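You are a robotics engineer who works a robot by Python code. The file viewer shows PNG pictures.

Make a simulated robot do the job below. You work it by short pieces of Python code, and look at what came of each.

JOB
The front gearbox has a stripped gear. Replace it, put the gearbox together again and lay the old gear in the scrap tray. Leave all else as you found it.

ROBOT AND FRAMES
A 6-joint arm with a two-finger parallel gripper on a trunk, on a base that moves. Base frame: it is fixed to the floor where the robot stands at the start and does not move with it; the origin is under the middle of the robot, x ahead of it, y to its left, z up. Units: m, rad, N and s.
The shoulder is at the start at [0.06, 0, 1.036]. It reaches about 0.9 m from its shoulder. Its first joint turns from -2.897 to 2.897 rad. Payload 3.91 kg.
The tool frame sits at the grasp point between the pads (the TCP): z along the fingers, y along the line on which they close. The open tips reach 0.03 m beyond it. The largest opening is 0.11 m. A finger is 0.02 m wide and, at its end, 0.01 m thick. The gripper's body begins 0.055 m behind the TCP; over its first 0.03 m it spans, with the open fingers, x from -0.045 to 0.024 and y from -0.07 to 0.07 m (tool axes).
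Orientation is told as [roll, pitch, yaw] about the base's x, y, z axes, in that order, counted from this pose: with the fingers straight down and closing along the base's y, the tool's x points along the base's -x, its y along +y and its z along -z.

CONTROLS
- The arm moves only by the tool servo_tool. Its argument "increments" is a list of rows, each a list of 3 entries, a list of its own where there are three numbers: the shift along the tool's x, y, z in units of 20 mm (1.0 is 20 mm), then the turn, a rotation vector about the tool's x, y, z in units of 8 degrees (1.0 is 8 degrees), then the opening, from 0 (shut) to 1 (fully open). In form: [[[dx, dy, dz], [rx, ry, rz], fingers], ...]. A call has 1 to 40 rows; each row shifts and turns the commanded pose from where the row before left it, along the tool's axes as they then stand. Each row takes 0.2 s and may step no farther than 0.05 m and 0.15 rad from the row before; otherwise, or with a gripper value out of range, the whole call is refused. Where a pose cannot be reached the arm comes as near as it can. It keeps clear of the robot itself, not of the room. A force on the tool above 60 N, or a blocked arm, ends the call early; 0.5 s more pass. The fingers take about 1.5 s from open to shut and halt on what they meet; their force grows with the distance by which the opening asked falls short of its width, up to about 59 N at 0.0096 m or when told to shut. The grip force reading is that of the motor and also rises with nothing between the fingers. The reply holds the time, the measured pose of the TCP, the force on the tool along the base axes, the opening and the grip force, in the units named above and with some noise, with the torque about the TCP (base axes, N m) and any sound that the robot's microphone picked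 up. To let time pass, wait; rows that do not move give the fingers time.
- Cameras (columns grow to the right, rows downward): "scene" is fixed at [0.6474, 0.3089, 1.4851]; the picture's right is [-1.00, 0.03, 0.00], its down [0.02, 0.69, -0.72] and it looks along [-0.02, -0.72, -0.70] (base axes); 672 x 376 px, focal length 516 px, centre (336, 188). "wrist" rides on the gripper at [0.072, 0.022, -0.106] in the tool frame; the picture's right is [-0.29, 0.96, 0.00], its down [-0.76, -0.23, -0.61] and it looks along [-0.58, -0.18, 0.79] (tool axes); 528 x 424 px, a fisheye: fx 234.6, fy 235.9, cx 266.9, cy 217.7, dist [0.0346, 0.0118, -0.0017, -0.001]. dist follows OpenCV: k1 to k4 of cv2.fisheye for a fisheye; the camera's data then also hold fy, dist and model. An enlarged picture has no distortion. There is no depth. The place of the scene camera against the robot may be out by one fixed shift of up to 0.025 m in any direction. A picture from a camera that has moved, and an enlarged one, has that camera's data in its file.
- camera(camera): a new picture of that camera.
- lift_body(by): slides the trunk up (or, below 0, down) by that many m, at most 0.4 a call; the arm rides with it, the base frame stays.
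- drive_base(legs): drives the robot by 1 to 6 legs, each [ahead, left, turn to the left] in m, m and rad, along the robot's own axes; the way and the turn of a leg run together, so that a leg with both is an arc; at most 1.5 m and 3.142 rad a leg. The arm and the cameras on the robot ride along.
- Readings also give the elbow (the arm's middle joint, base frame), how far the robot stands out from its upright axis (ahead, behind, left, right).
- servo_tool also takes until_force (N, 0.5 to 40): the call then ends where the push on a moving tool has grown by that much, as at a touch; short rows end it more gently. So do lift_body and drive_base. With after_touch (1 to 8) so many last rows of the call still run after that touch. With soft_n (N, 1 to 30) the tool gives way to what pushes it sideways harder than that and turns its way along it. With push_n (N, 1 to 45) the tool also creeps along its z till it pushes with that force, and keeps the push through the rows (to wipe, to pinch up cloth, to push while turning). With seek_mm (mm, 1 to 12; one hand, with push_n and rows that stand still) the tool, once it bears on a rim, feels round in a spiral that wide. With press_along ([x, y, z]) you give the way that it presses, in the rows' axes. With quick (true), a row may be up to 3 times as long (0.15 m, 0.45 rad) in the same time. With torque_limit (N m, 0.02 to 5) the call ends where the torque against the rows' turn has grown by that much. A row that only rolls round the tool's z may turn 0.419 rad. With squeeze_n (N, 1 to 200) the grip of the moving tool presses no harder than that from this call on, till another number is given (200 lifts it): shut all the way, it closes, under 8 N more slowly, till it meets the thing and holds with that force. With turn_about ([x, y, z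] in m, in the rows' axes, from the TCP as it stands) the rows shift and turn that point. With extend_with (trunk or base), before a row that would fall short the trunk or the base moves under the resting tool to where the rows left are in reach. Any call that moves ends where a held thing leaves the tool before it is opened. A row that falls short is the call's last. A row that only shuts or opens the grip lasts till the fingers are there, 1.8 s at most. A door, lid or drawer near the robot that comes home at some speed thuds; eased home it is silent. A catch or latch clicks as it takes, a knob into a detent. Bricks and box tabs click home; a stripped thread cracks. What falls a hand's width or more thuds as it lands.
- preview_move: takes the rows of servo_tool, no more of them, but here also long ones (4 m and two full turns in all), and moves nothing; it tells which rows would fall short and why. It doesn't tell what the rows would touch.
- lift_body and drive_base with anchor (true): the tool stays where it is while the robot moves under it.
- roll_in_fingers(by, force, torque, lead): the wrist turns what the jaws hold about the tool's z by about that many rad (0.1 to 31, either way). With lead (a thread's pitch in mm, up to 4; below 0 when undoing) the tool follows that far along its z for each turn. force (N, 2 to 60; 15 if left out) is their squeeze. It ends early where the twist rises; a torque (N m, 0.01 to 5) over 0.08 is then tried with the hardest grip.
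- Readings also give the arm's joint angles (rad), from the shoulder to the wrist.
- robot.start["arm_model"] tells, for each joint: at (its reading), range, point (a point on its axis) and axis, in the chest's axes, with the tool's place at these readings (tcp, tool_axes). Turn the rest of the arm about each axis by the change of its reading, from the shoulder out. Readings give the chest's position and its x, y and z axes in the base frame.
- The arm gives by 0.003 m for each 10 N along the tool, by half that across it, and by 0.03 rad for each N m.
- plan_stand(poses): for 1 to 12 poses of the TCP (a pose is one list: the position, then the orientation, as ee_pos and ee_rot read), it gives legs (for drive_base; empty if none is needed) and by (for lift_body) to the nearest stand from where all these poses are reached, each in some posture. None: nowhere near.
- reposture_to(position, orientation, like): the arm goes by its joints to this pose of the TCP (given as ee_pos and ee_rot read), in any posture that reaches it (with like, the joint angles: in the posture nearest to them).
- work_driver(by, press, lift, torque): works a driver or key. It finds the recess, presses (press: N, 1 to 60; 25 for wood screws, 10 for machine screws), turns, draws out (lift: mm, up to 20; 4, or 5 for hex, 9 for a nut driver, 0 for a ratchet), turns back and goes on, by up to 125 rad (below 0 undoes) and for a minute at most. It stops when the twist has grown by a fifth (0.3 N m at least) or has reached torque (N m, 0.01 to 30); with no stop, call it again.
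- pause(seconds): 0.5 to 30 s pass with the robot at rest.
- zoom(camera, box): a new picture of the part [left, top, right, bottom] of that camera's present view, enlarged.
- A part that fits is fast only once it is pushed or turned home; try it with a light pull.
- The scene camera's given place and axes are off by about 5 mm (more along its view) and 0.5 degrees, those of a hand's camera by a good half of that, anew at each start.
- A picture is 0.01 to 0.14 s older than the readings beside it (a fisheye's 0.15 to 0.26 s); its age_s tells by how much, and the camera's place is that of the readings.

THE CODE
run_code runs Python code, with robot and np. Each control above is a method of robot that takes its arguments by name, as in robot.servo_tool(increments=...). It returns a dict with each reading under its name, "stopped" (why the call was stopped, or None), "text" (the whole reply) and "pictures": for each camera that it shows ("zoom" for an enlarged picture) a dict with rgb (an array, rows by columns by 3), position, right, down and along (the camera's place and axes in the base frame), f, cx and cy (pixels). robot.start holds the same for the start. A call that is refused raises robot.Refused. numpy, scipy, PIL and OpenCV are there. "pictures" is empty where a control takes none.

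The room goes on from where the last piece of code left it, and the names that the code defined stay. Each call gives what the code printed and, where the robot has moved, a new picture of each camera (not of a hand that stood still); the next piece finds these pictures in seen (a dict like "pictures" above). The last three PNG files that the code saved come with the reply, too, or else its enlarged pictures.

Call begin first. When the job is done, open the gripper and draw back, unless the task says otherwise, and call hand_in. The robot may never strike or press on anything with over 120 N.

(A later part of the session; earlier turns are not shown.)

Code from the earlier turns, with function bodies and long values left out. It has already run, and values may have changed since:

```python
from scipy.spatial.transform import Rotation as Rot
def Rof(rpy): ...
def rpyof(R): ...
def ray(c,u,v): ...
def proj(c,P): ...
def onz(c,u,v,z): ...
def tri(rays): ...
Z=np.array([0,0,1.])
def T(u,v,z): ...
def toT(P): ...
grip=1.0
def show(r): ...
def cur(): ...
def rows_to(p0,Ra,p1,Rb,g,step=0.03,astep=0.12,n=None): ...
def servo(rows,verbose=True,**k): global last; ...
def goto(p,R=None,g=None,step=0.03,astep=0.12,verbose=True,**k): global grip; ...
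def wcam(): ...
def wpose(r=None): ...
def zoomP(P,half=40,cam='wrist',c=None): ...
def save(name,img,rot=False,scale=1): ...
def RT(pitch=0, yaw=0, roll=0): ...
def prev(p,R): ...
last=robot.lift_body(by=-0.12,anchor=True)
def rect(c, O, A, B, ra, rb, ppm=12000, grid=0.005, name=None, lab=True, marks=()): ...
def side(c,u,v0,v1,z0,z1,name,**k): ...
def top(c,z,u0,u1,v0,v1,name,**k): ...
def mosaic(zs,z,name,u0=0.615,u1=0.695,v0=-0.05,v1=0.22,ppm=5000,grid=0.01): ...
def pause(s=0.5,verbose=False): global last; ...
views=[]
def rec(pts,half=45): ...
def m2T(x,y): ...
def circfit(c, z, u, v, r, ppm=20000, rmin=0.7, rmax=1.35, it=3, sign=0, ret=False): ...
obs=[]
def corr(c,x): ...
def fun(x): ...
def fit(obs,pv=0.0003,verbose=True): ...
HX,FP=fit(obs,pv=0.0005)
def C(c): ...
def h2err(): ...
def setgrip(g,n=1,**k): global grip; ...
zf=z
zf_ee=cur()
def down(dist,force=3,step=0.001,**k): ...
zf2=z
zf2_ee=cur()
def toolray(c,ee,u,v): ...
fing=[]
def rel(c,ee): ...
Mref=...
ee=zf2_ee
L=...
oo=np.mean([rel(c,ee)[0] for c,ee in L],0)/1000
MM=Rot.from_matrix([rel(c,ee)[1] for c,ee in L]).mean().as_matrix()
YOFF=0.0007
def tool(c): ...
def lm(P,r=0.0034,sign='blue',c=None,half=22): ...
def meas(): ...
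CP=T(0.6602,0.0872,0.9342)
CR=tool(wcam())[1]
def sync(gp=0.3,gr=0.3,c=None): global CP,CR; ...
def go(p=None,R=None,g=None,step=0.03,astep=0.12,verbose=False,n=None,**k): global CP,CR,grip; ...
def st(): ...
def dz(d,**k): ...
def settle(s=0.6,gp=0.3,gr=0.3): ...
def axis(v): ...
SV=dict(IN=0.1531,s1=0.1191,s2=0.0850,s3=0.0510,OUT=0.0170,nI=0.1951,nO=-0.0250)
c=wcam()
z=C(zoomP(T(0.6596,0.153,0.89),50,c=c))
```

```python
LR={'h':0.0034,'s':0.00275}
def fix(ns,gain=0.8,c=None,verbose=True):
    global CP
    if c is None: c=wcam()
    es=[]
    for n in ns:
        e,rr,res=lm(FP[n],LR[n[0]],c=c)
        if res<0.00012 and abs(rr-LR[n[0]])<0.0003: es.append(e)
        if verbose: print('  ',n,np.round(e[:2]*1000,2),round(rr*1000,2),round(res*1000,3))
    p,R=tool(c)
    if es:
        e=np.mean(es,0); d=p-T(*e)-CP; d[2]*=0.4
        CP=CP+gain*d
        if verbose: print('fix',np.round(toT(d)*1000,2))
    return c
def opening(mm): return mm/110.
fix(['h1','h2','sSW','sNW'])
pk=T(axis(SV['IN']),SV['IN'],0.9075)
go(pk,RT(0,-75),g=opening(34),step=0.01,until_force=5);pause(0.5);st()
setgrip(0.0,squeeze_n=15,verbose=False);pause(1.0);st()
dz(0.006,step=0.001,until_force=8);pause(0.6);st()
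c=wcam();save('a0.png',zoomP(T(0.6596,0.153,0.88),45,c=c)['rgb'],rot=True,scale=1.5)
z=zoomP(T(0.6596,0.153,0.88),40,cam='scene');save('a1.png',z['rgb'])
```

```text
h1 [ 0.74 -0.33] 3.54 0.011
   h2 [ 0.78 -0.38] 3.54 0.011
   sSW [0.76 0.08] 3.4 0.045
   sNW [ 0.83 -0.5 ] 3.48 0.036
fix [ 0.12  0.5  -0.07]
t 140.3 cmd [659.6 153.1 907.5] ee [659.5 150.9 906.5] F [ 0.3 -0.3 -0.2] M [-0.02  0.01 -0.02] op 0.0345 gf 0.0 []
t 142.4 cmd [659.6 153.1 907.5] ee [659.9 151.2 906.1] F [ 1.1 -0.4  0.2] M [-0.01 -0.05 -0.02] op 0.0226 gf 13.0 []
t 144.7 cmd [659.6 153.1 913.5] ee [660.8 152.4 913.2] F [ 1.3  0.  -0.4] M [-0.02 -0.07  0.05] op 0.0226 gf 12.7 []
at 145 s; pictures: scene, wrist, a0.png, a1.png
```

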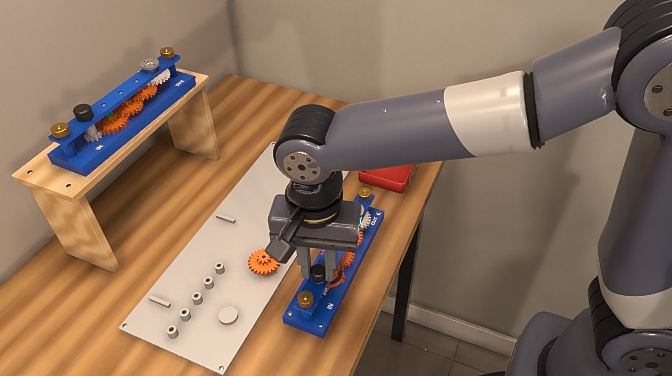

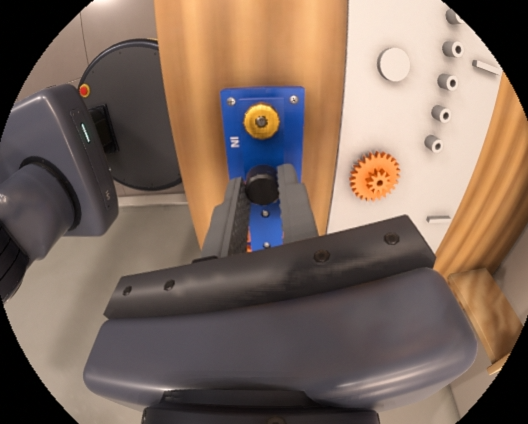

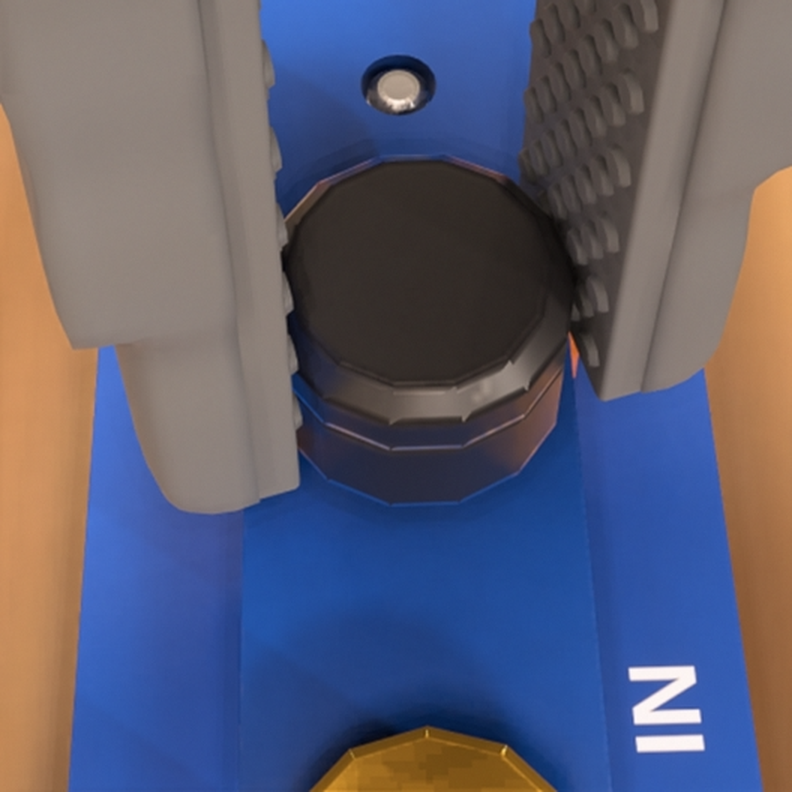

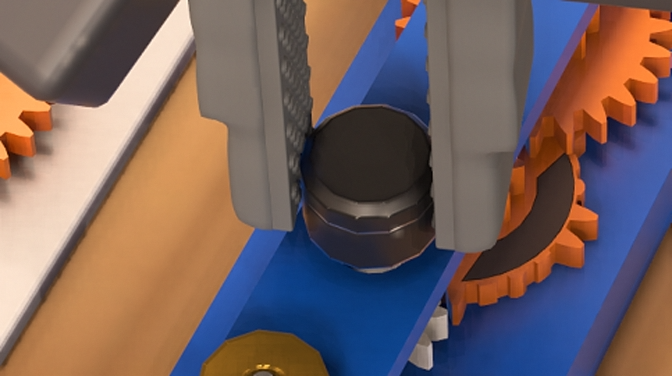

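```python
LR={'h':0.00354,'s':0.00344}
def look(P,half=45,sh=30,rot=True):
    c=wcam();z=zoomP(P,half,c=c);save('a0.png',z['rgb'],rot=rot,scale=1.5)
    s=zoomP(P,sh,cam='scene');save('a1.png',s['rgb'],scale=1.3)
    return z,s
dz(0.012,step=0.002,until_force=6);pause(0.6);st()
z,s=look(T(0.6596,0.153,0.885))
```

```text
t 147.0 cmd [659.6 153.1 925.5] ee [659.5 152.3 923.7] F [ 0.6 -0.8 -0.6] M [-0.01 -0.05  0.02] op 0.0226 gf 13.0 []
at 147 s; pictures: scene, wrist, a0.png, a1.png
```

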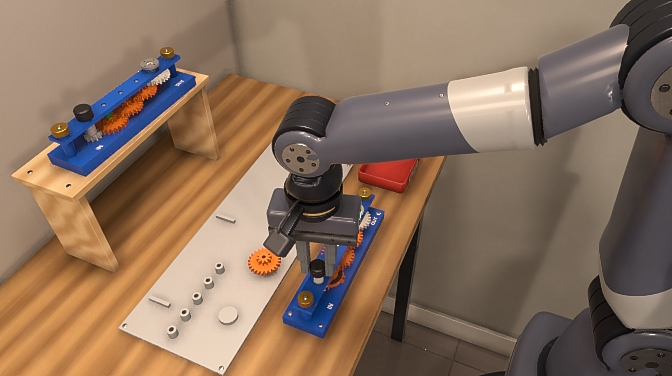

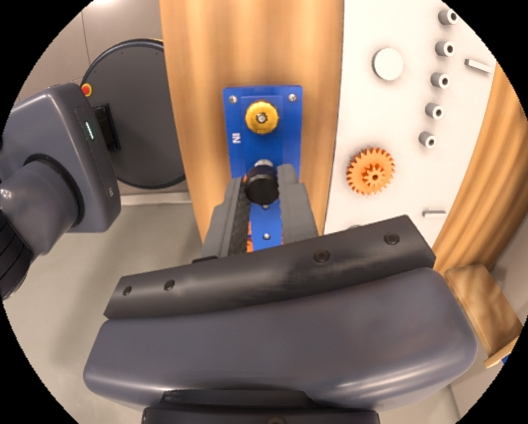

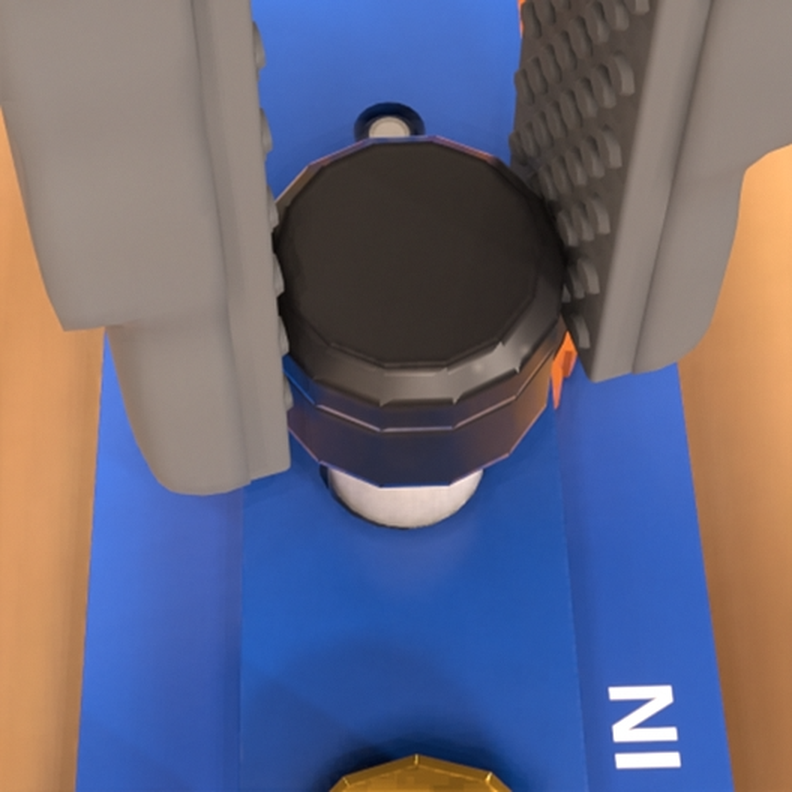

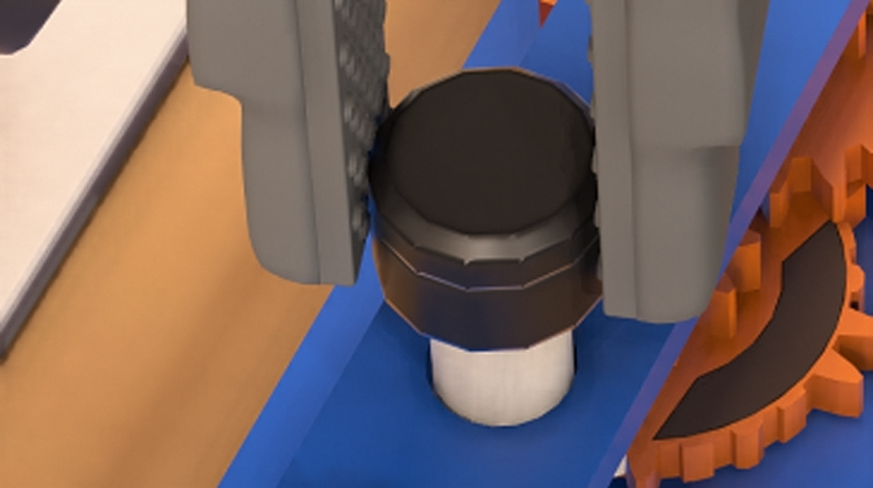

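```python
s=zoomP(T(0.6596,0.153,0.865),45,cam='scene');save('a2.png',s['rgb'],scale=1.3)
for i in range(8):
    r=dz(0.001,step=0.001,until_force=5);pause(0.5);st()
    if r['stopped'] or last['mean force'][2]<-3: break
z,s=look(T(0.6596,0.153,0.885))
```

```text
t 148.1 cmd [659.6 153.1 926.5] ee [659.4 152.3 924. ] F [ 1.2 -0.5 -1. ] M [-0.01 -0.08 -0.01] op 0.0226 gf 12.3 []
t 149.4 cmd [659.6 153.1 927.5] ee [659.8 153.1 927.3] F [ 0.9 -0.4 -0.6] M [ 0.   -0.08  0.02] op 0.0226 gf 12.7 []
t 150.5 cmd [659.6 153.1 928.5] ee [660.9 152.  927.5] F [-0.3  0.4  0. ] M [-0.01 -0.04  0.01] op 0.0226 gf 12.4 []
t 151.6 cmd [659.6 153.1 929.5] ee [660.5 152.1 927.7] F [ 0.5 -0.5 -4.2] M [-0.05 -0.06  0.  ] op 0.0226 gf 12.5 []
at 152 s; pictures: scene, wrist, a2.png, a0.png, a1.png
```

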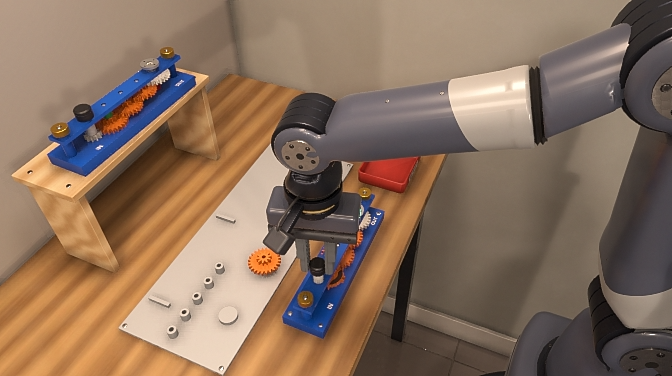

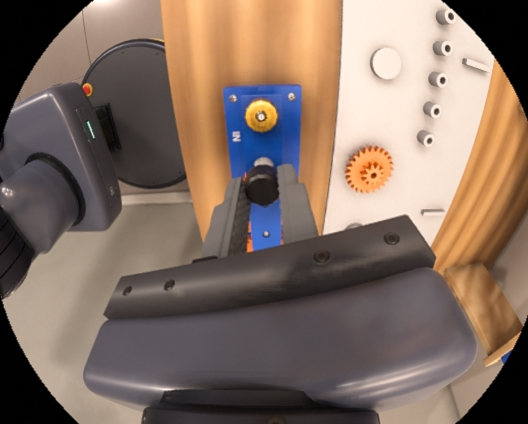

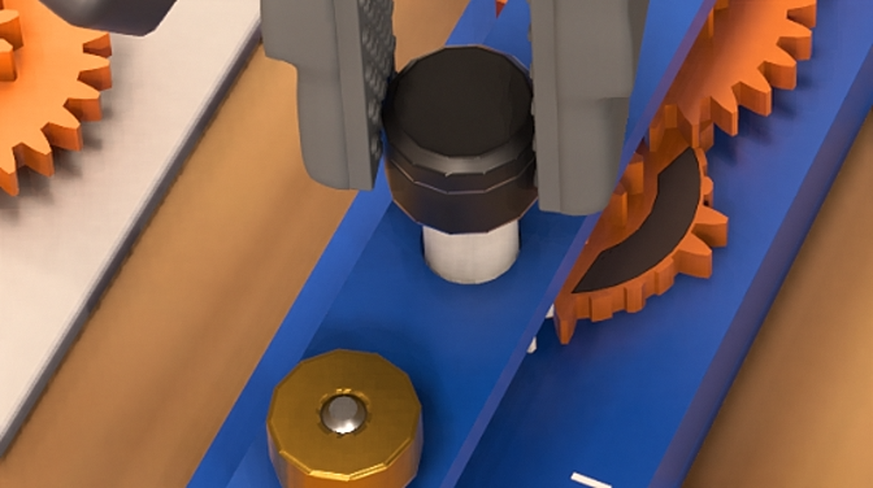

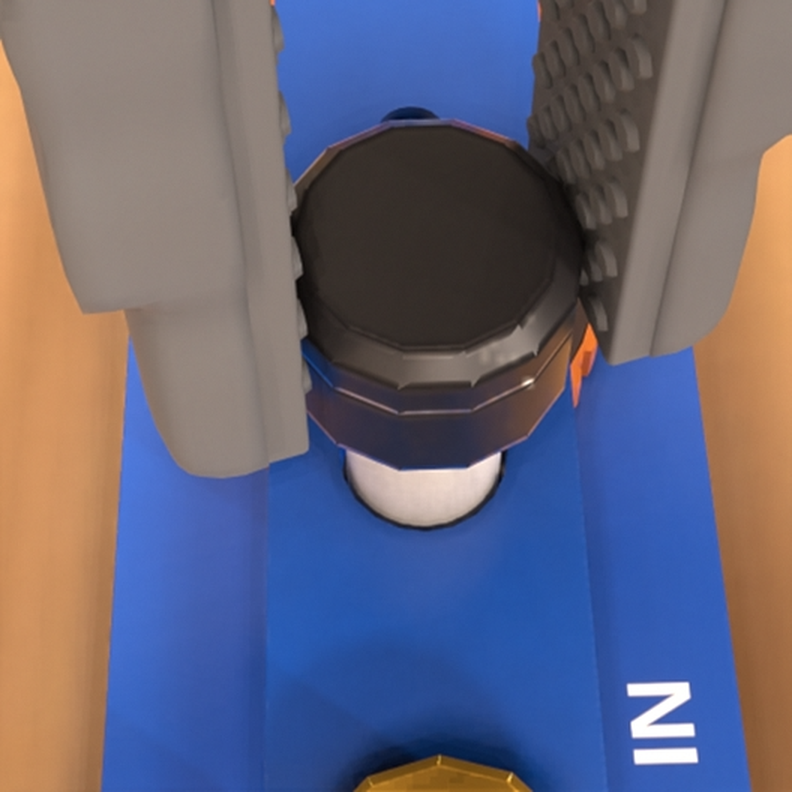

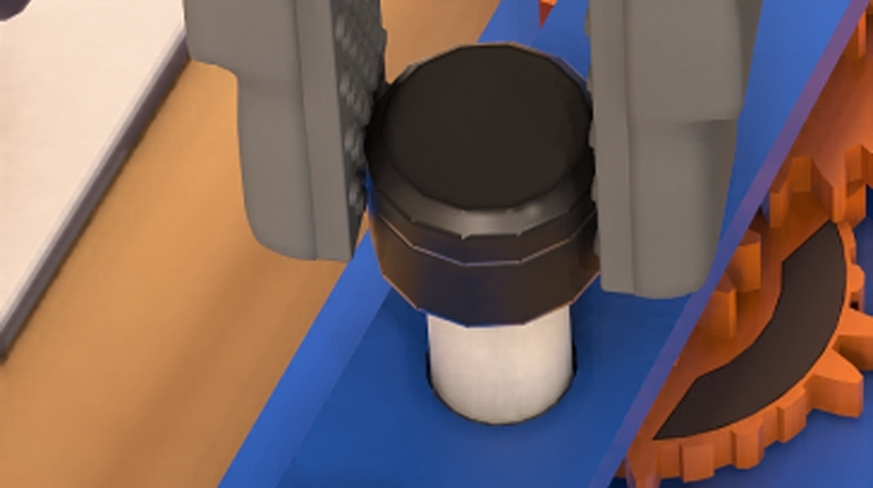

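```python
setgrip(0.0,squeeze_n=25,verbose=False)
for i in range(10):
    r=dz(0.0007,step=0.001);st();pause(0.5);st()
    if r['stopped'] or last['mean force'][2]<-17 or last['mean force'][2]>-1.5: break
z,s=look(T(0.6596,0.153,0.885))
```

```text
t 152.4 cmd [659.6 153.1 930.2] ee [660.5 152.2 927.7] F [ 0.1  0.5 -5.1] M [-0.02 -0.04  0.  ] op 0.0223 gf 22.4 []
t 152.9 cmd [659.6 153.1 930.2] ee [660.3 152.2 927.7] F [ 0.3 -0.  -4.9] M [ 0.   -0.05 -0.03] op 0.0223 gf 22.0 []
t 153.3 cmd [659.6 153.1 930.9] ee [660.3 152.2 927.7] F [ 1.1 -0.8 -7.8] M [ 0.02 -0.06 -0.01] op 0.0223 gf 22.2 []
t 153.8 cmd [659.6 153.1 930.9] ee [660.3 152.2 927.7] F [ 1.  -0.2 -7.6] M [-0.03 -0.05  0.02] op 0.0223 gf 22.7 []
t 154.6 cmd [659.6 153.1 931.6] ee [659.9 152.4 932.3] F [-0.5 -0.  -0.5] M [-0.06  0.04 -0.03] op 0.0223 gf 22.3 ['heard: pop']
t 155.1 cmd [659.6 153.1 931.6] ee [659.8 152.3 931.8] F [ 0.   0.  -0.1] M [ 0.02 -0.04  0.01] op 0.0223 gf 22.5 []
at 155 s; pictures: scene, wrist, a0.png, a1.png
```

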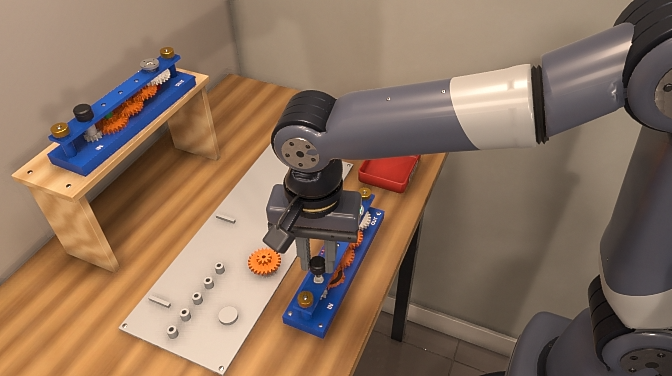

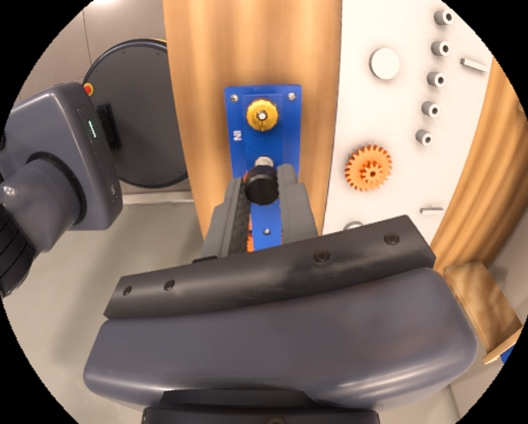

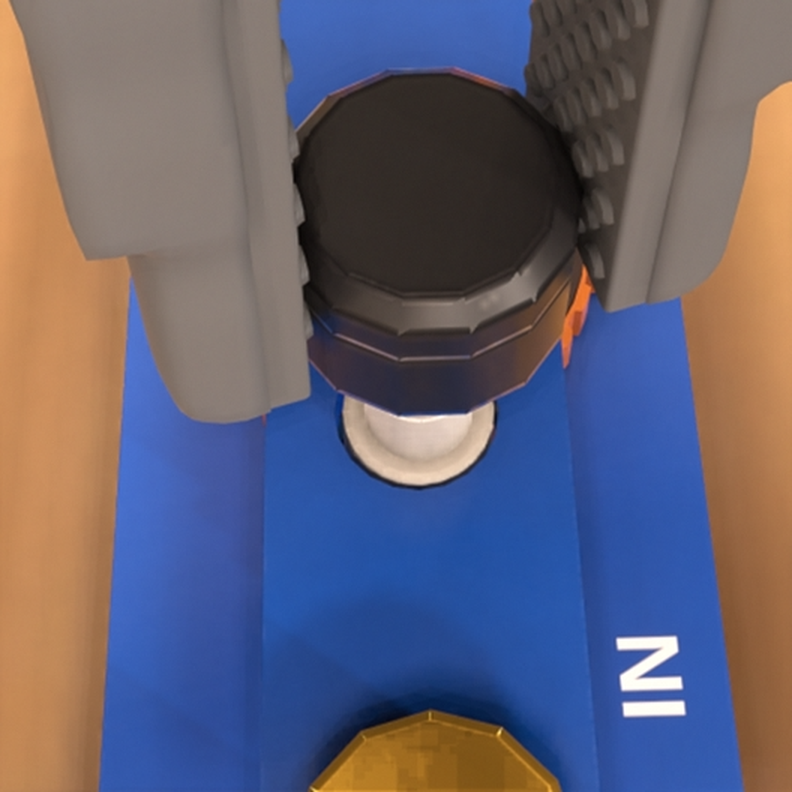

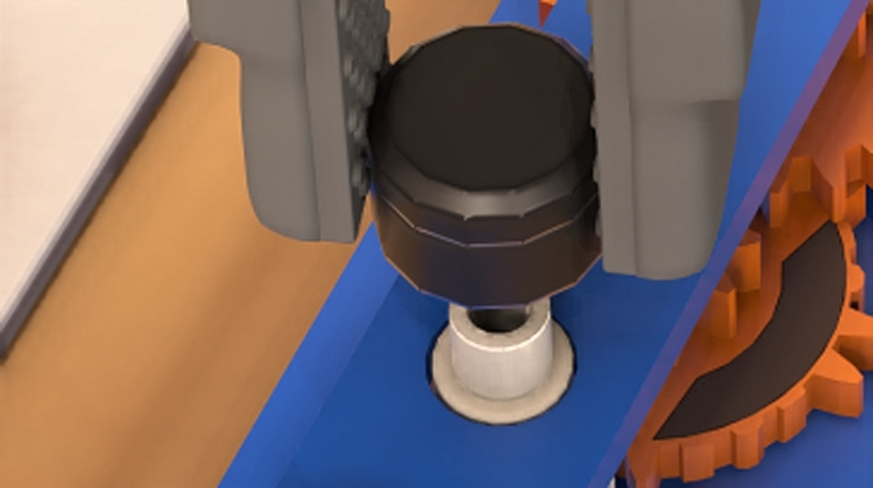

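```python
PLACE={}
def setdown(u,v,z_exp,R=None,open_mm=None,zsafe=0.95,name=None,force=2.0,above=0.008):
    global CP
    if CP[2]<zsafe: go(np.r_[CP[:2],zsafe],step=0.015)
    go(T(u,v,zsafe),R)
    go(T(u,v,z_exp+0.03),step=0.02)
    settle(0.5,0.4,0.3)
    go(T(u,v,z_exp+above),R,step=0.01,until_force=4)
    pause(0.5);st()
    r=dz(-(above+0.004),step=0.0007,until_force=force);pause(0.5);st()
    if name: PLACE[name]=dict(p=CP.copy(),R=CR.copy(),op=last['opening'])
    return r
def release(extra=10,up=0.03):
    op=last['opening']*1000
    setgrip(opening(op+extra),verbose=False);pause(0.5);st()
    if up: dz(up,step=0.01);pause(0.6)
setdown(0.752,0.182,0.861,RT(0,-90),name='knob')
z,s=look(T(0.752,0.182,0.835))
```

```text
t 160.7 cmd [752. 182. 869.] ee [751.9 182.1 869.3] F [-0.1 -0.2  0.1] M [-0.01 -0.02  0.02] op 0.0223 gf 21.9 []
t 164.3 cmd [752.  182.  859.5] ee [751.7 180.2 859.5] F [-0.1 -1.  -0.2] M [-0.02  0.02  0.02] op 0.0223 gf 22.1 ["stopped in row 16: the force on the tool changed by as much as was asked; the commanded pose now lies on the row's line, as far along as the tool got"]
t 164.8 cmd [752.  182.  859.5] ee [751.8 180.2 859.5] F [-0.2 -0.2  0. ] M [-0.05 -0.01  0.  ] op 0.0223 gf 22.6 []
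at 165 s; pictures: scene, wrist, a0.png, a1.png
```

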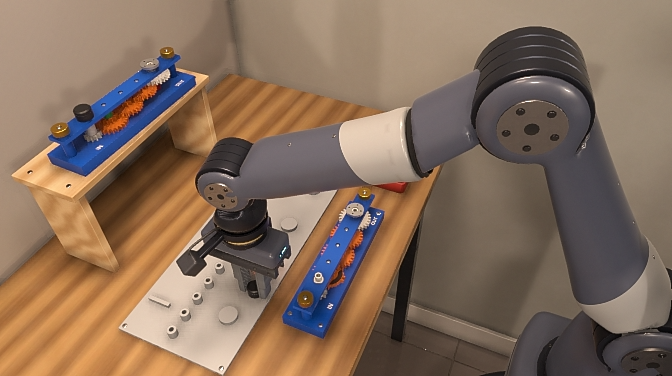

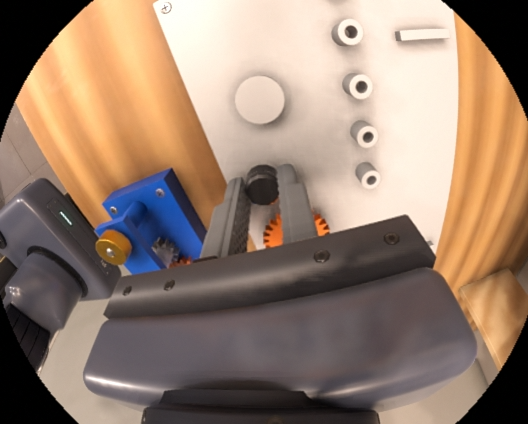

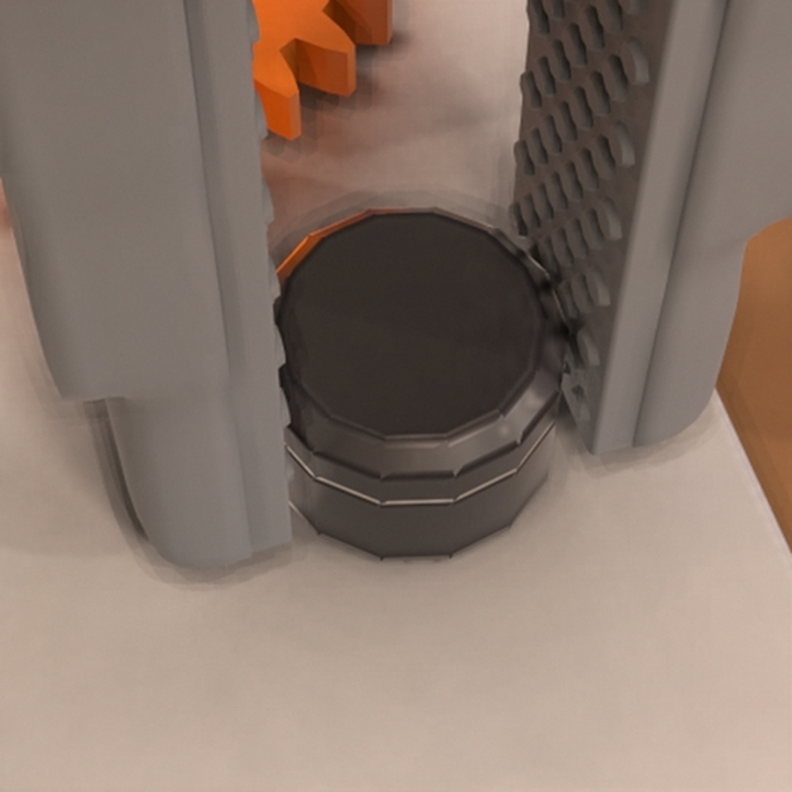

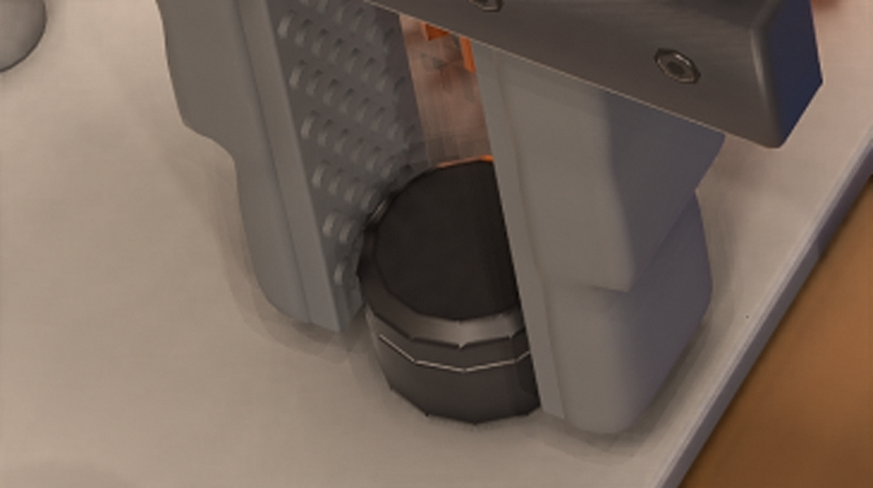

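```python
release(10,0.03)
go(np.r_[CP[:2],0.95],step=0.02)
go(T(axis(SV['OUT']),SV['OUT'],0.95),RT(0,-90),g=opening(40))
go(T(axis(SV['OUT']),SV['OUT'],0.93))
c=settle(0.6,0.2,0.4);fix(['h1','h2','h3'],c=c)
go(T(axis(SV['OUT']),SV['OUT'],0.9075),RT(0,-90),step=0.01,until_force=5);pause(0.5);st()
fix(['h1','h2','h3'])
z,s=look(T(0.6592,0.017,0.88))
```

```text
t 165.9 cmd [752.  182.  859.5] ee [752.3 181.7 859.8] F [-0.1 -0.2  0.3] M [0.03 0.01 0.03] op 0.0327 gf 0.1 []
   h1 [-0.28  0.48] 3.54 0.013
   h2 [-0.26  0.49] 3.54 0.01
   h3 [-0.27  0.47] 3.54 0.01
fix [-0.31 -0.59  0.61]
t 173.8 cmd [659.2  17.  907.5] ee [660.7  16.  907.1] F [ 0.   0.1 -0.2] M [ 0.01 -0.   -0.02] op 0.0405 gf 0.0 []
   h1 [-0.48 -1.31] 3.53 0.008
   h2 [-0.46 -1.22] 3.52 0.008
   h3 [-0.45 -1.17] 3.54 0.009
fix [ 1.04  0.16 -0.23]
at 174 s; pictures: scene, wrist, a0.png, a1.png
```

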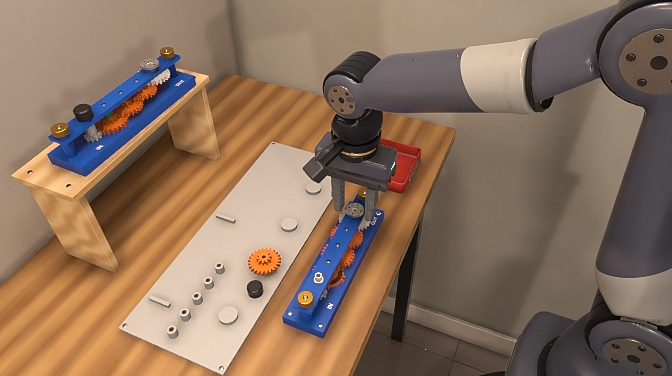

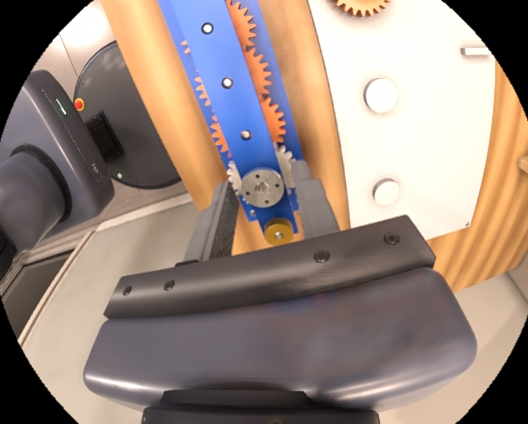

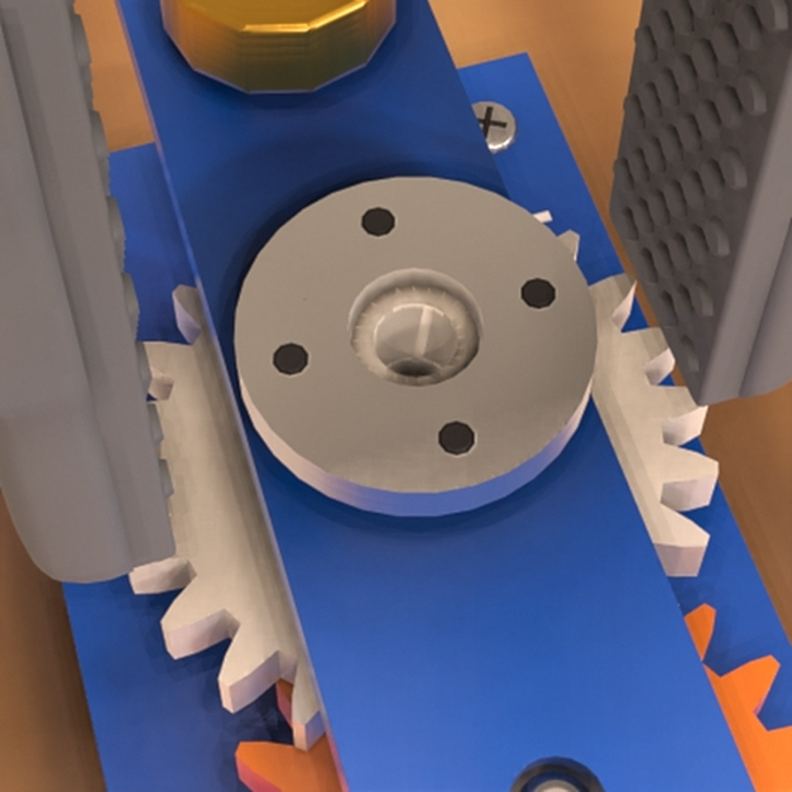

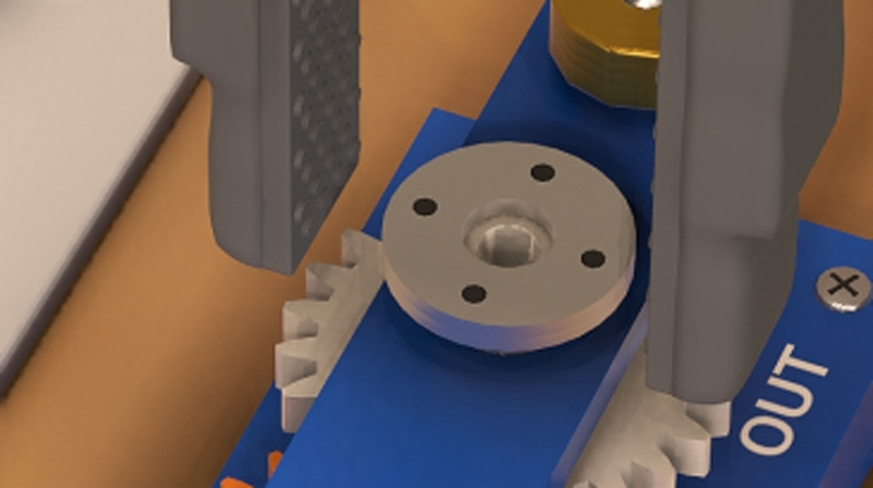

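```python
go(T(axis(SV['OUT']),SV['OUT'],0.9075));pause(0.5)
setgrip(0.0,squeeze_n=25,verbose=False);pause(1.0);st()
zfl0,_=look(T(0.6592,0.017,0.88)); 
for i in range(12):
    r=dz(0.0007,step=0.001);t=r['text'];pause(0.5);st()
    if 'heard' in t: print([l for l in t.split('\n') if 'heard' in l]);break
    if r['stopped'] or last['mean force'][2]<-17: break
z,s=look(T(0.6592,0.017,0.885))
```

```text
t 177.4 cmd [659.2  17.  907.5] ee [658.5  16.5 906.7] F [0.9 0.4 0.4] M [ 0.03 -0.06 -0.01] op 0.0271 gf 22.2 []
t 178.5 cmd [659.2  17.  908.2] ee [658.5  16.5 907. ] F [ 1.5  0.6 -0.4] M [ 0.02 -0.05 -0.03] op 0.0271 gf 22.9 []
t 179.3 cmd [659.2  17.  908.9] ee [658.5  16.4 907.2] F [ 1.3  0.6 -0.2] M [ 0.03 -0.04  0.01] op 0.0271 gf 22.4 []
t 180.1 cmd [659.2  17.  909.6] ee [658.6  17.1 906.8] F [ 1.3  0.6 -0.3] M [-0.   -0.04 -0.02] op 0.0271 gf 22.3 []
t 181.1 cmd [659.2  17.  910.3] ee [659.5  16.2 908.9] F [ 1.7  0.7 -3.6] M [ 0.   -0.08 -0.01] op 0.0271 gf 22.0 []
t 181.9 cmd [659.2  17.  911. ] ee [659.5  16.2 908.9] F [ 1.   0.9 -3.3] M [ 0.02 -0.04 -0.02] op 0.0271 gf 22.7 []
t 182.9 cmd [659.2  17.  911.7] ee [659.4  16.4 908.9] F [ 2.1 -1.1 -6.1] M [-0.06 -0.07  0.01] op 0.0271 gf 22.3 []
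t 184.1 cmd [659.2  17.  912.4] ee [657.   15.4 912.7] F [-0.   0.  -0.3] M [0.   0.   0.03] op 0.0271 gf 22.9 []
['heard: pop']
at 184 s; pictures: scene, wrist, a0.png, a1.png
```

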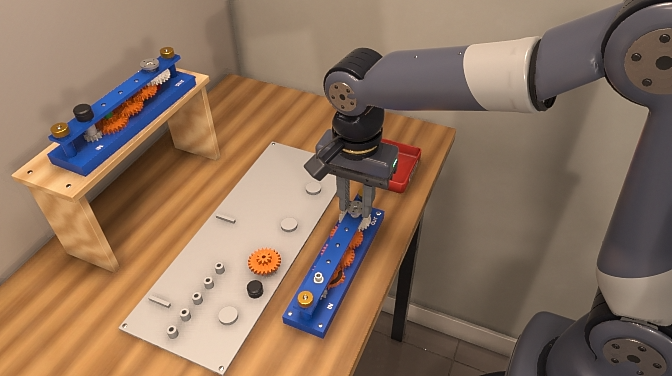

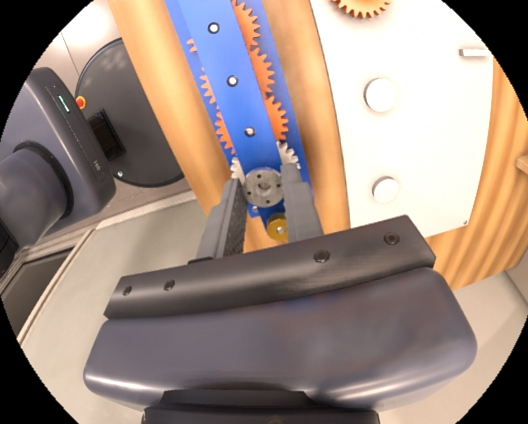

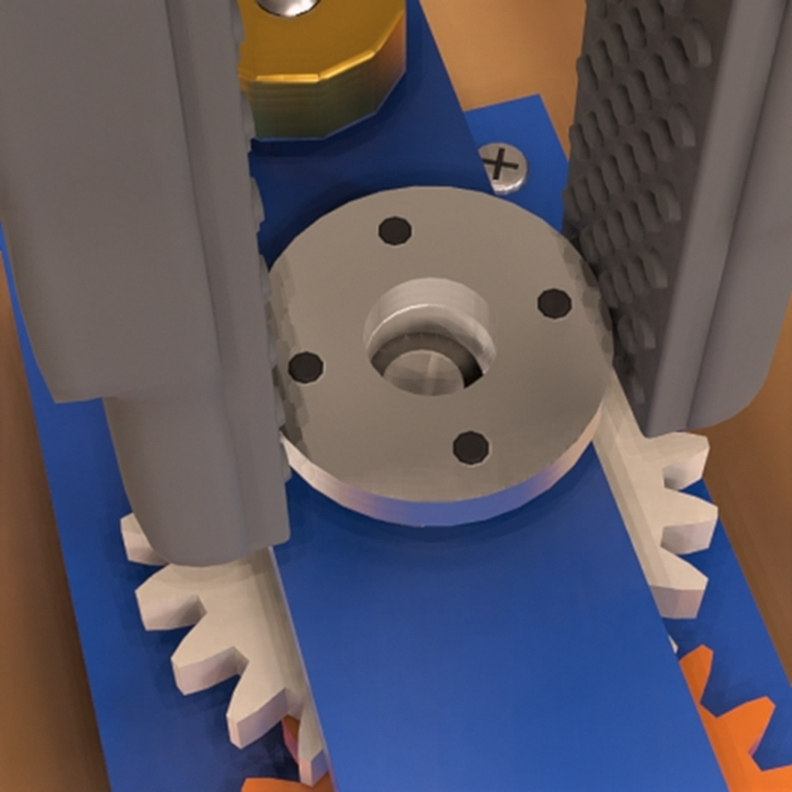

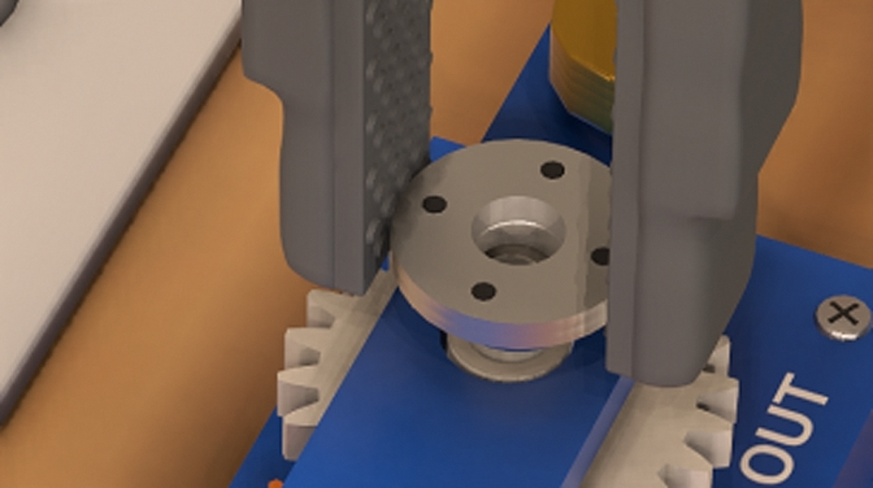

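```python
dz(0.012,step=0.002,until_force=5);pause(0.5);st()
z,s=look(T(0.6592,0.017,0.885));save('a2.png',s['rgb'])
setdown(0.752,-0.004,0.860,RT(0,-90),name='flange')
z,s=look(T(0.752,-0.004,0.835))
```

```text
t 186.3 cmd [659.2  17.  924.4] ee [658.8  16.4 923.8] F [-0.1 -0.3 -0.1] M [0.01 0.   0.01] op 0.0271 gf 22.9 []
t 191.6 cmd [752.  -4. 868.] ee [752.1  -4.9 867.7] F [ 0.2 -0.1 -0.4] M [-0.    0.01  0.02] op 0.0271 gf 22.4 []
t 195.1 cmd [752.   -4.  860.2] ee [751.3  -6.7 860.2] F [ 0.6  0.6 -0.3] M [-0.01 -0.04  0.02] op 0.0271 gf 22.7 ["stopped in row 15: the force on the tool changed by as much as was asked; the commanded pose now lies on the row's line, as far along as the tool got"]
t 195.7 cmd [752.   -4.  860.2] ee [751.4  -6.6 860.2] F [0.1 0.2 0.2] M [0.01 0.02 0.03] op 0.0271 gf 22.8 []
at 196 s; pictures: scene, wrist, a2.png, a0.png, a1.png
```

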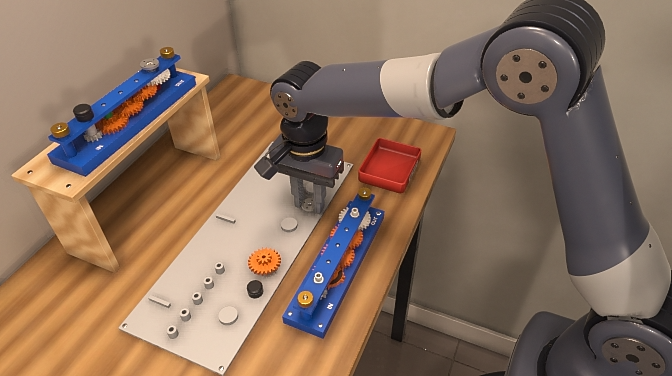

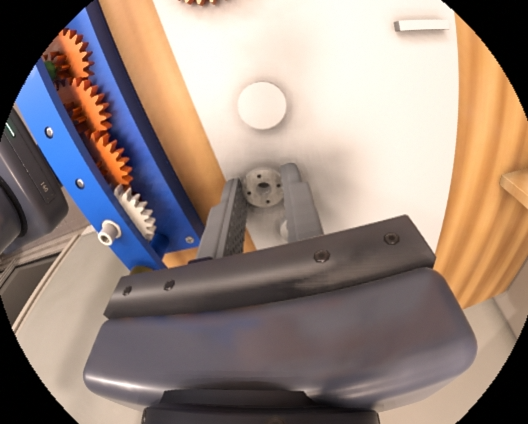

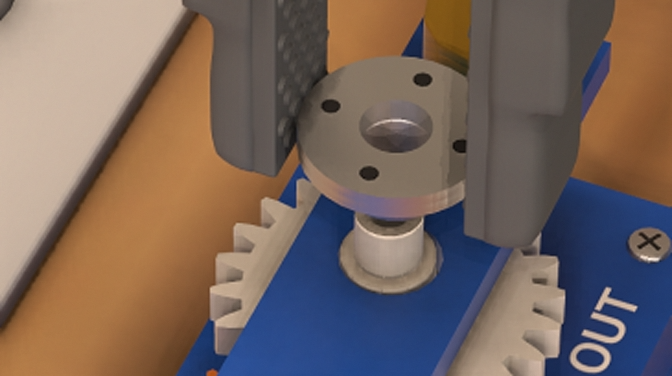

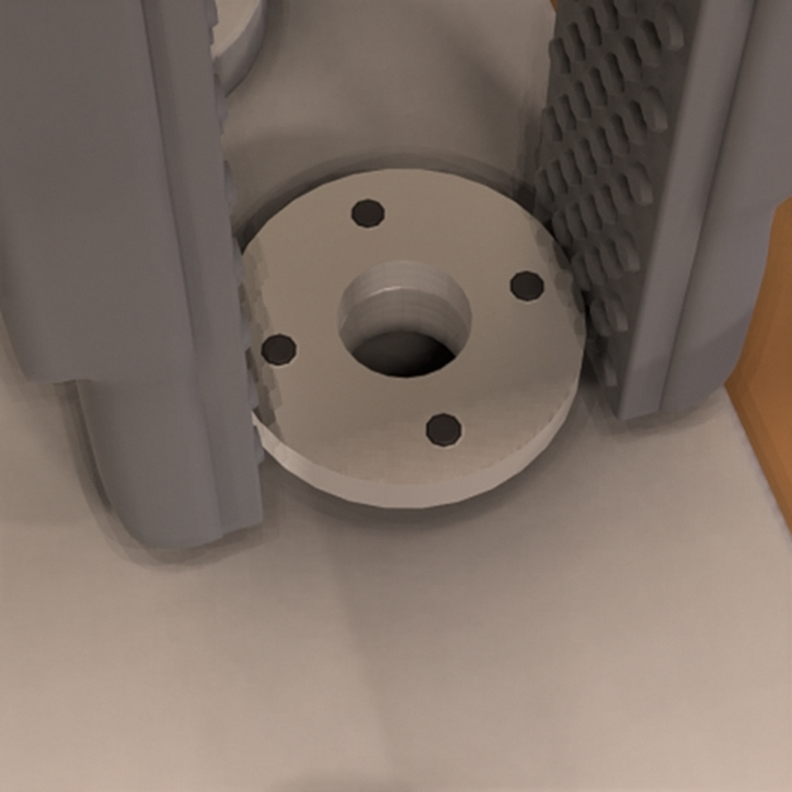

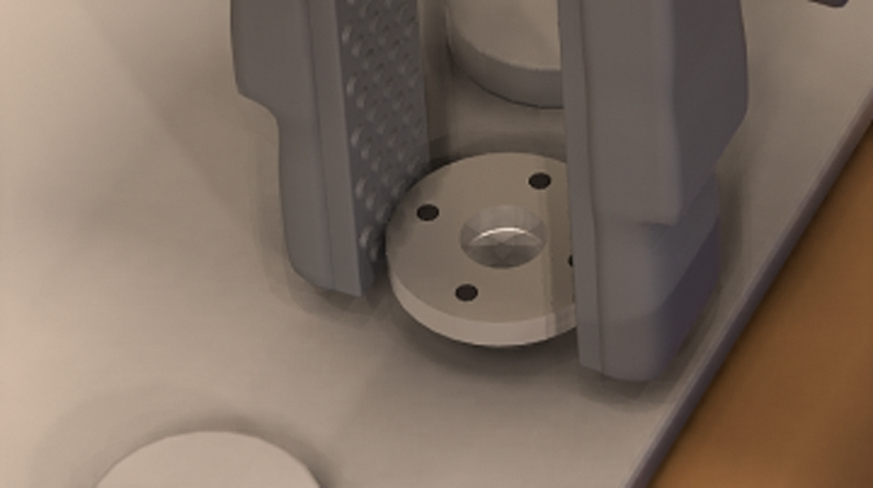

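```python
YOFF=0.00035
release(10,0.03)
go(np.r_[CP[:2],0.95],step=0.02)
go(T(axis(SV['nO']),SV['nO'],0.95),RT(0,-75),g=opening(34))
go(T(axis(SV['nO']),SV['nO'],0.925))
c=settle(0.6,0.2,0.4);fix(['h1','h2','h3'],c=c)
z=C(zoomP(T(0.659,-0.025,0.885),30,c=c))
top(z,0.8855,0.635,0.685,-0.05,0.0,'a0.png',ppm=14000,marks=[(SV['nO'],axis(SV['nO']),0.011)]);
z=C(zoomP(T(0.659,0.017,0.88),30,c=c))
top(z,0.8835,0.635,0.685,-0.008,0.042,'a1.png',ppm=14000,marks=[(SV['OUT'],axis(SV['OUT']),0.005)]);
```

```text
t 197.0 cmd [752.   -4.  860.2] ee [751.3  -6.8 859.2] F [-0.1  0.3 -0.1] M [0.02 0.01 0.01] op 0.0371 gf 0.0 []
Traceback (most recent call last):
  File "code34", line 7, in <module>
    c=settle(0.6,0.2,0.4);fix(['h1','h2','h3'],c=c)
                          ~~~^^^^^^^^^^^^^^^^^^^^^^
  File "code26", line 8, in fix
    e,rr,res=lm(FP[n],LR[n[0]],c=c)
             ~~^^^^^^^^^^^^^^^^^^^^
  File "code24", line 11, in lm
    z=C(zoomP(P,half,c=c)); p=toT(P)
        ~~~~~^^^^^^^^^^^^
  File "code7", line 13, in zoomP
    return robot.zoom(camera=cam,box=box)['pictures']['zoom']
           ~~~~~~~~~~^^^^^^^^^^^^^^^^^^^^
Refused: -23 is not a number from 0 to 424
at 202 s; pictures: scene, wrist
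```

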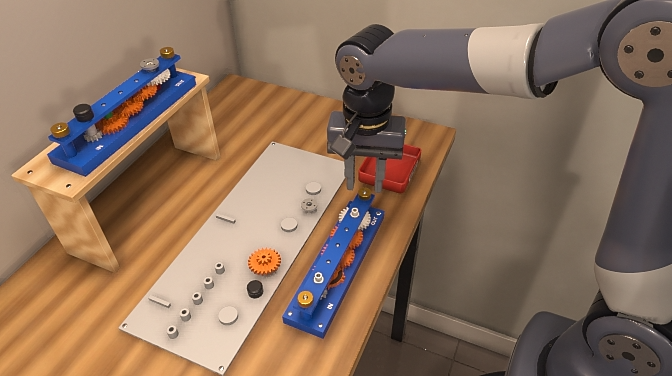

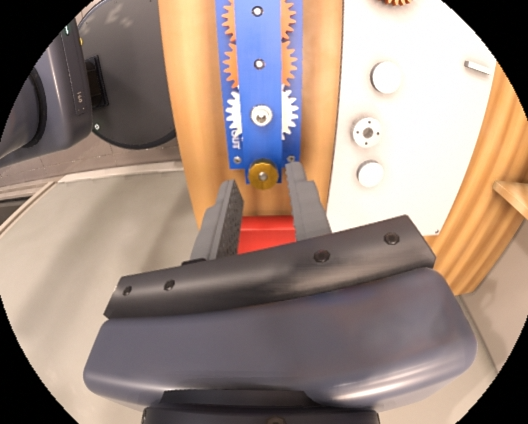

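```python
def vis(c,P,m=12):
    u,v=proj(c,P); return m<u<528-m and m<v<424-m and np.hypot(u-267,v-218)<255
def fix(ns,gain=0.8,c=None,verbose=True):
    global CP,lastE
    if c is None: c=wcam()
    es=[];s=''
    for n in ns:
        if not vis(c,FP[n]): continue
        e,rr,res=lm(FP[n],LR[n[0]],c=c)
        ok=res<0.0001 and abs(rr-LR[n[0]])<0.0002
        if ok: es.append(e)
        s+=f' {n}{np.round(e[:2]*1000,2)}'+('' if ok else 'X')
    p,R=tool(c); lastE=np.zeros(3)
    if es:
        e=np.mean(es,0); lastE=e; d=p-T(*e)-CP; d[2]*=0.4
        CP=CP+gain*d
        s+=f' fix {np.round(toT(d)*1000,2)}'
    if verbose: print(s)
    return c
def CE(z):
    d=C(z); d['position']=d['position']-T(*lastE); return d
c=fix(['h2','h3','sSE'])
z=CE(zoomP(T(0.659,-0.025,0.885),30,c=c))
top(z,0.8855,0.635,0.685,-0.05,0.0,'a0.png',ppm=14000,marks=[(SV['nO'],axis(SV['nO']),0.011)]);
z=CE(zoomP(T(0.659,0.017,0.88),30,c=c))
top(z,0.8835,0.635,0.685,-0.008,0.042,'a1.png',ppm=14000,marks=[(SV['OUT'],axis(SV['OUT']),0.005)]);
```

```text
h3[ 0.37 -0.82] sSE[ 0.36 -0.35] fix [ 0.11  0.93 -0.39]
at 202 s; pictures: a0.png, a1.png
```

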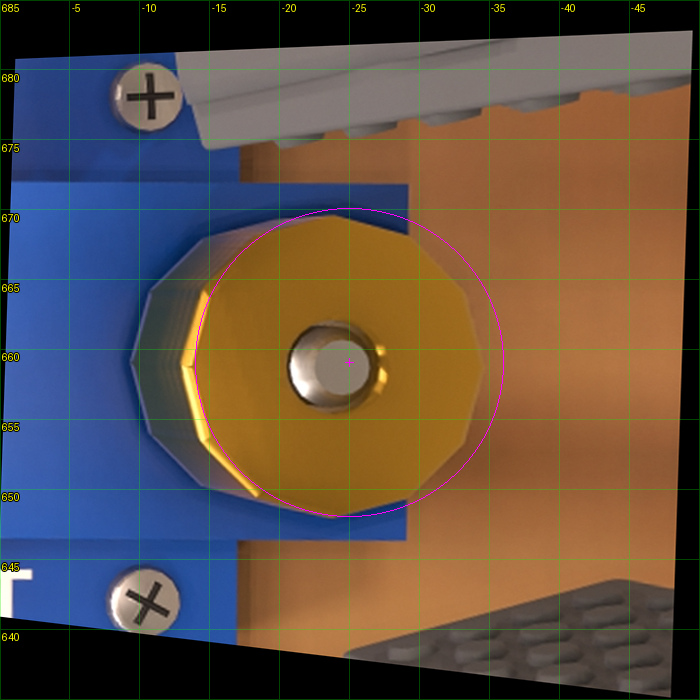

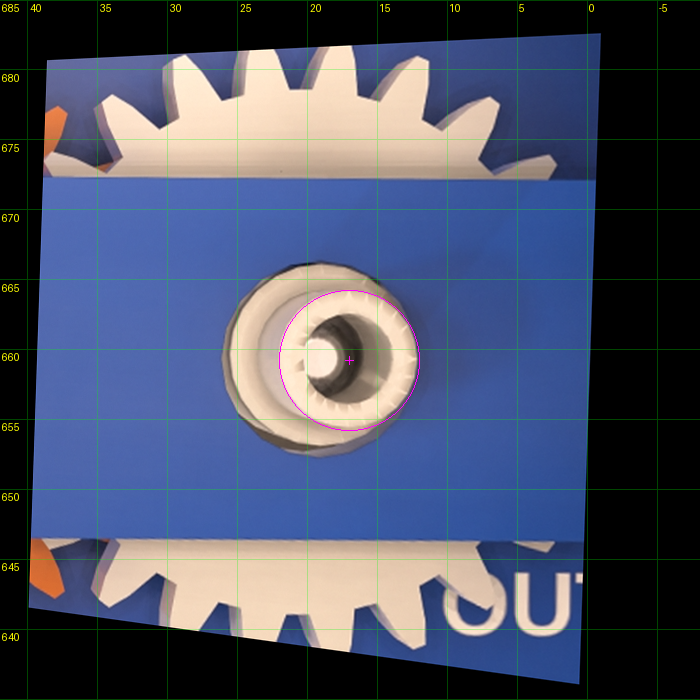

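```python
def viewerr(vi):
    es=[]
    for o in obs:
        if o[0]==vi:
            P=FP[o[1]]; es.append(onz(C(o[2]),*o[3],P[2])-P)
    return np.mean(es,0)
for nm,v in (('nI',0.1951),('nO',-0.025)):
    rays=[];tiles=[]
    for vi,vw in enumerate(views):
        P=T(axis(v),v,0.8865)
        cs=[c for c in vw['zooms'] if np.abs(proj(c,P)-264).max()<230]
        if not cs: continue
        c=C(cs[0]); c['position']=c['position']-viewerr(vi)
        u_,v_,r_,res=circfit(c,0.8865,axis(v),v,0.002,sign=0,rmin=0.7,rmax=1.25)
        ok=res<0.00005 and abs(r_-0.002)<0.00015
        print(nm,vi,round(u_*1e3,2),round(v_*1e3,2),round(r_*1e3,2),round(res*1e3,3),ok)
        if ok: rays.append(ray(c,*proj(c,T(u_,v_,0.8865))))
    P,rs=tri(rays);print(nm,toT(P)*1000,np.array(rs)*1000); FP[nm]=P
```

```text
nI 0 659.81 194.94 1.91 0.126 False
nI 1 659.88 194.67 2.03 0.013 True
nI 2 659.86 194.49 2.02 0.015 True
nI 3 659.9 194.26 2.0 0.011 True
nI 4 659.76 194.39 2.56 0.105 False
nI 5 659.94 194.83 1.99 0.016 True
nI 8 659.79 194.74 1.57 0.15 False
nI 9 659.89 195.11 2.0 0.02 True
nI 10 659.8 194.18 2.02 0.012 True
nI 11 659.91 194.62 2.0 0.018 True
nI 12 659.83 194.8 2.52 0.175 False
nI [659.8269 194.5102 886.6043] [0.1134 0.0925 0.2792 0.1966 0.4584 0.3478 0.0671]
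nO 0 658.85 -24.51 2.4 0.138 False
nO 2 659.07 -24.67 2.39 0.132 False
nO 4 658.85 -24.02 1.98 0.014 True
nO 5 659.03 -25.14 2.67 0.172 False
nO 6 659.02 -24.16 1.97 0.023 True
nO 7 659.03 -24.52 2.31 0.162 False
nO 8 658.72 -24.2 2.16 0.095 False
nO 9 659.1 -24.7 2.0 0.021 True
nO 10 659.09 -24.58 2.28 0.156 False
nO 11 659.3 -24.74 2.31 0.192 False
nO 12 658.87 -24.29 1.99 0.034 True
nO [658.9585 -24.3829 886.3947] [0.2228 0.0948 0.3106 0.0509]
at 202 s; pictures: none, as the robot has not moved
```

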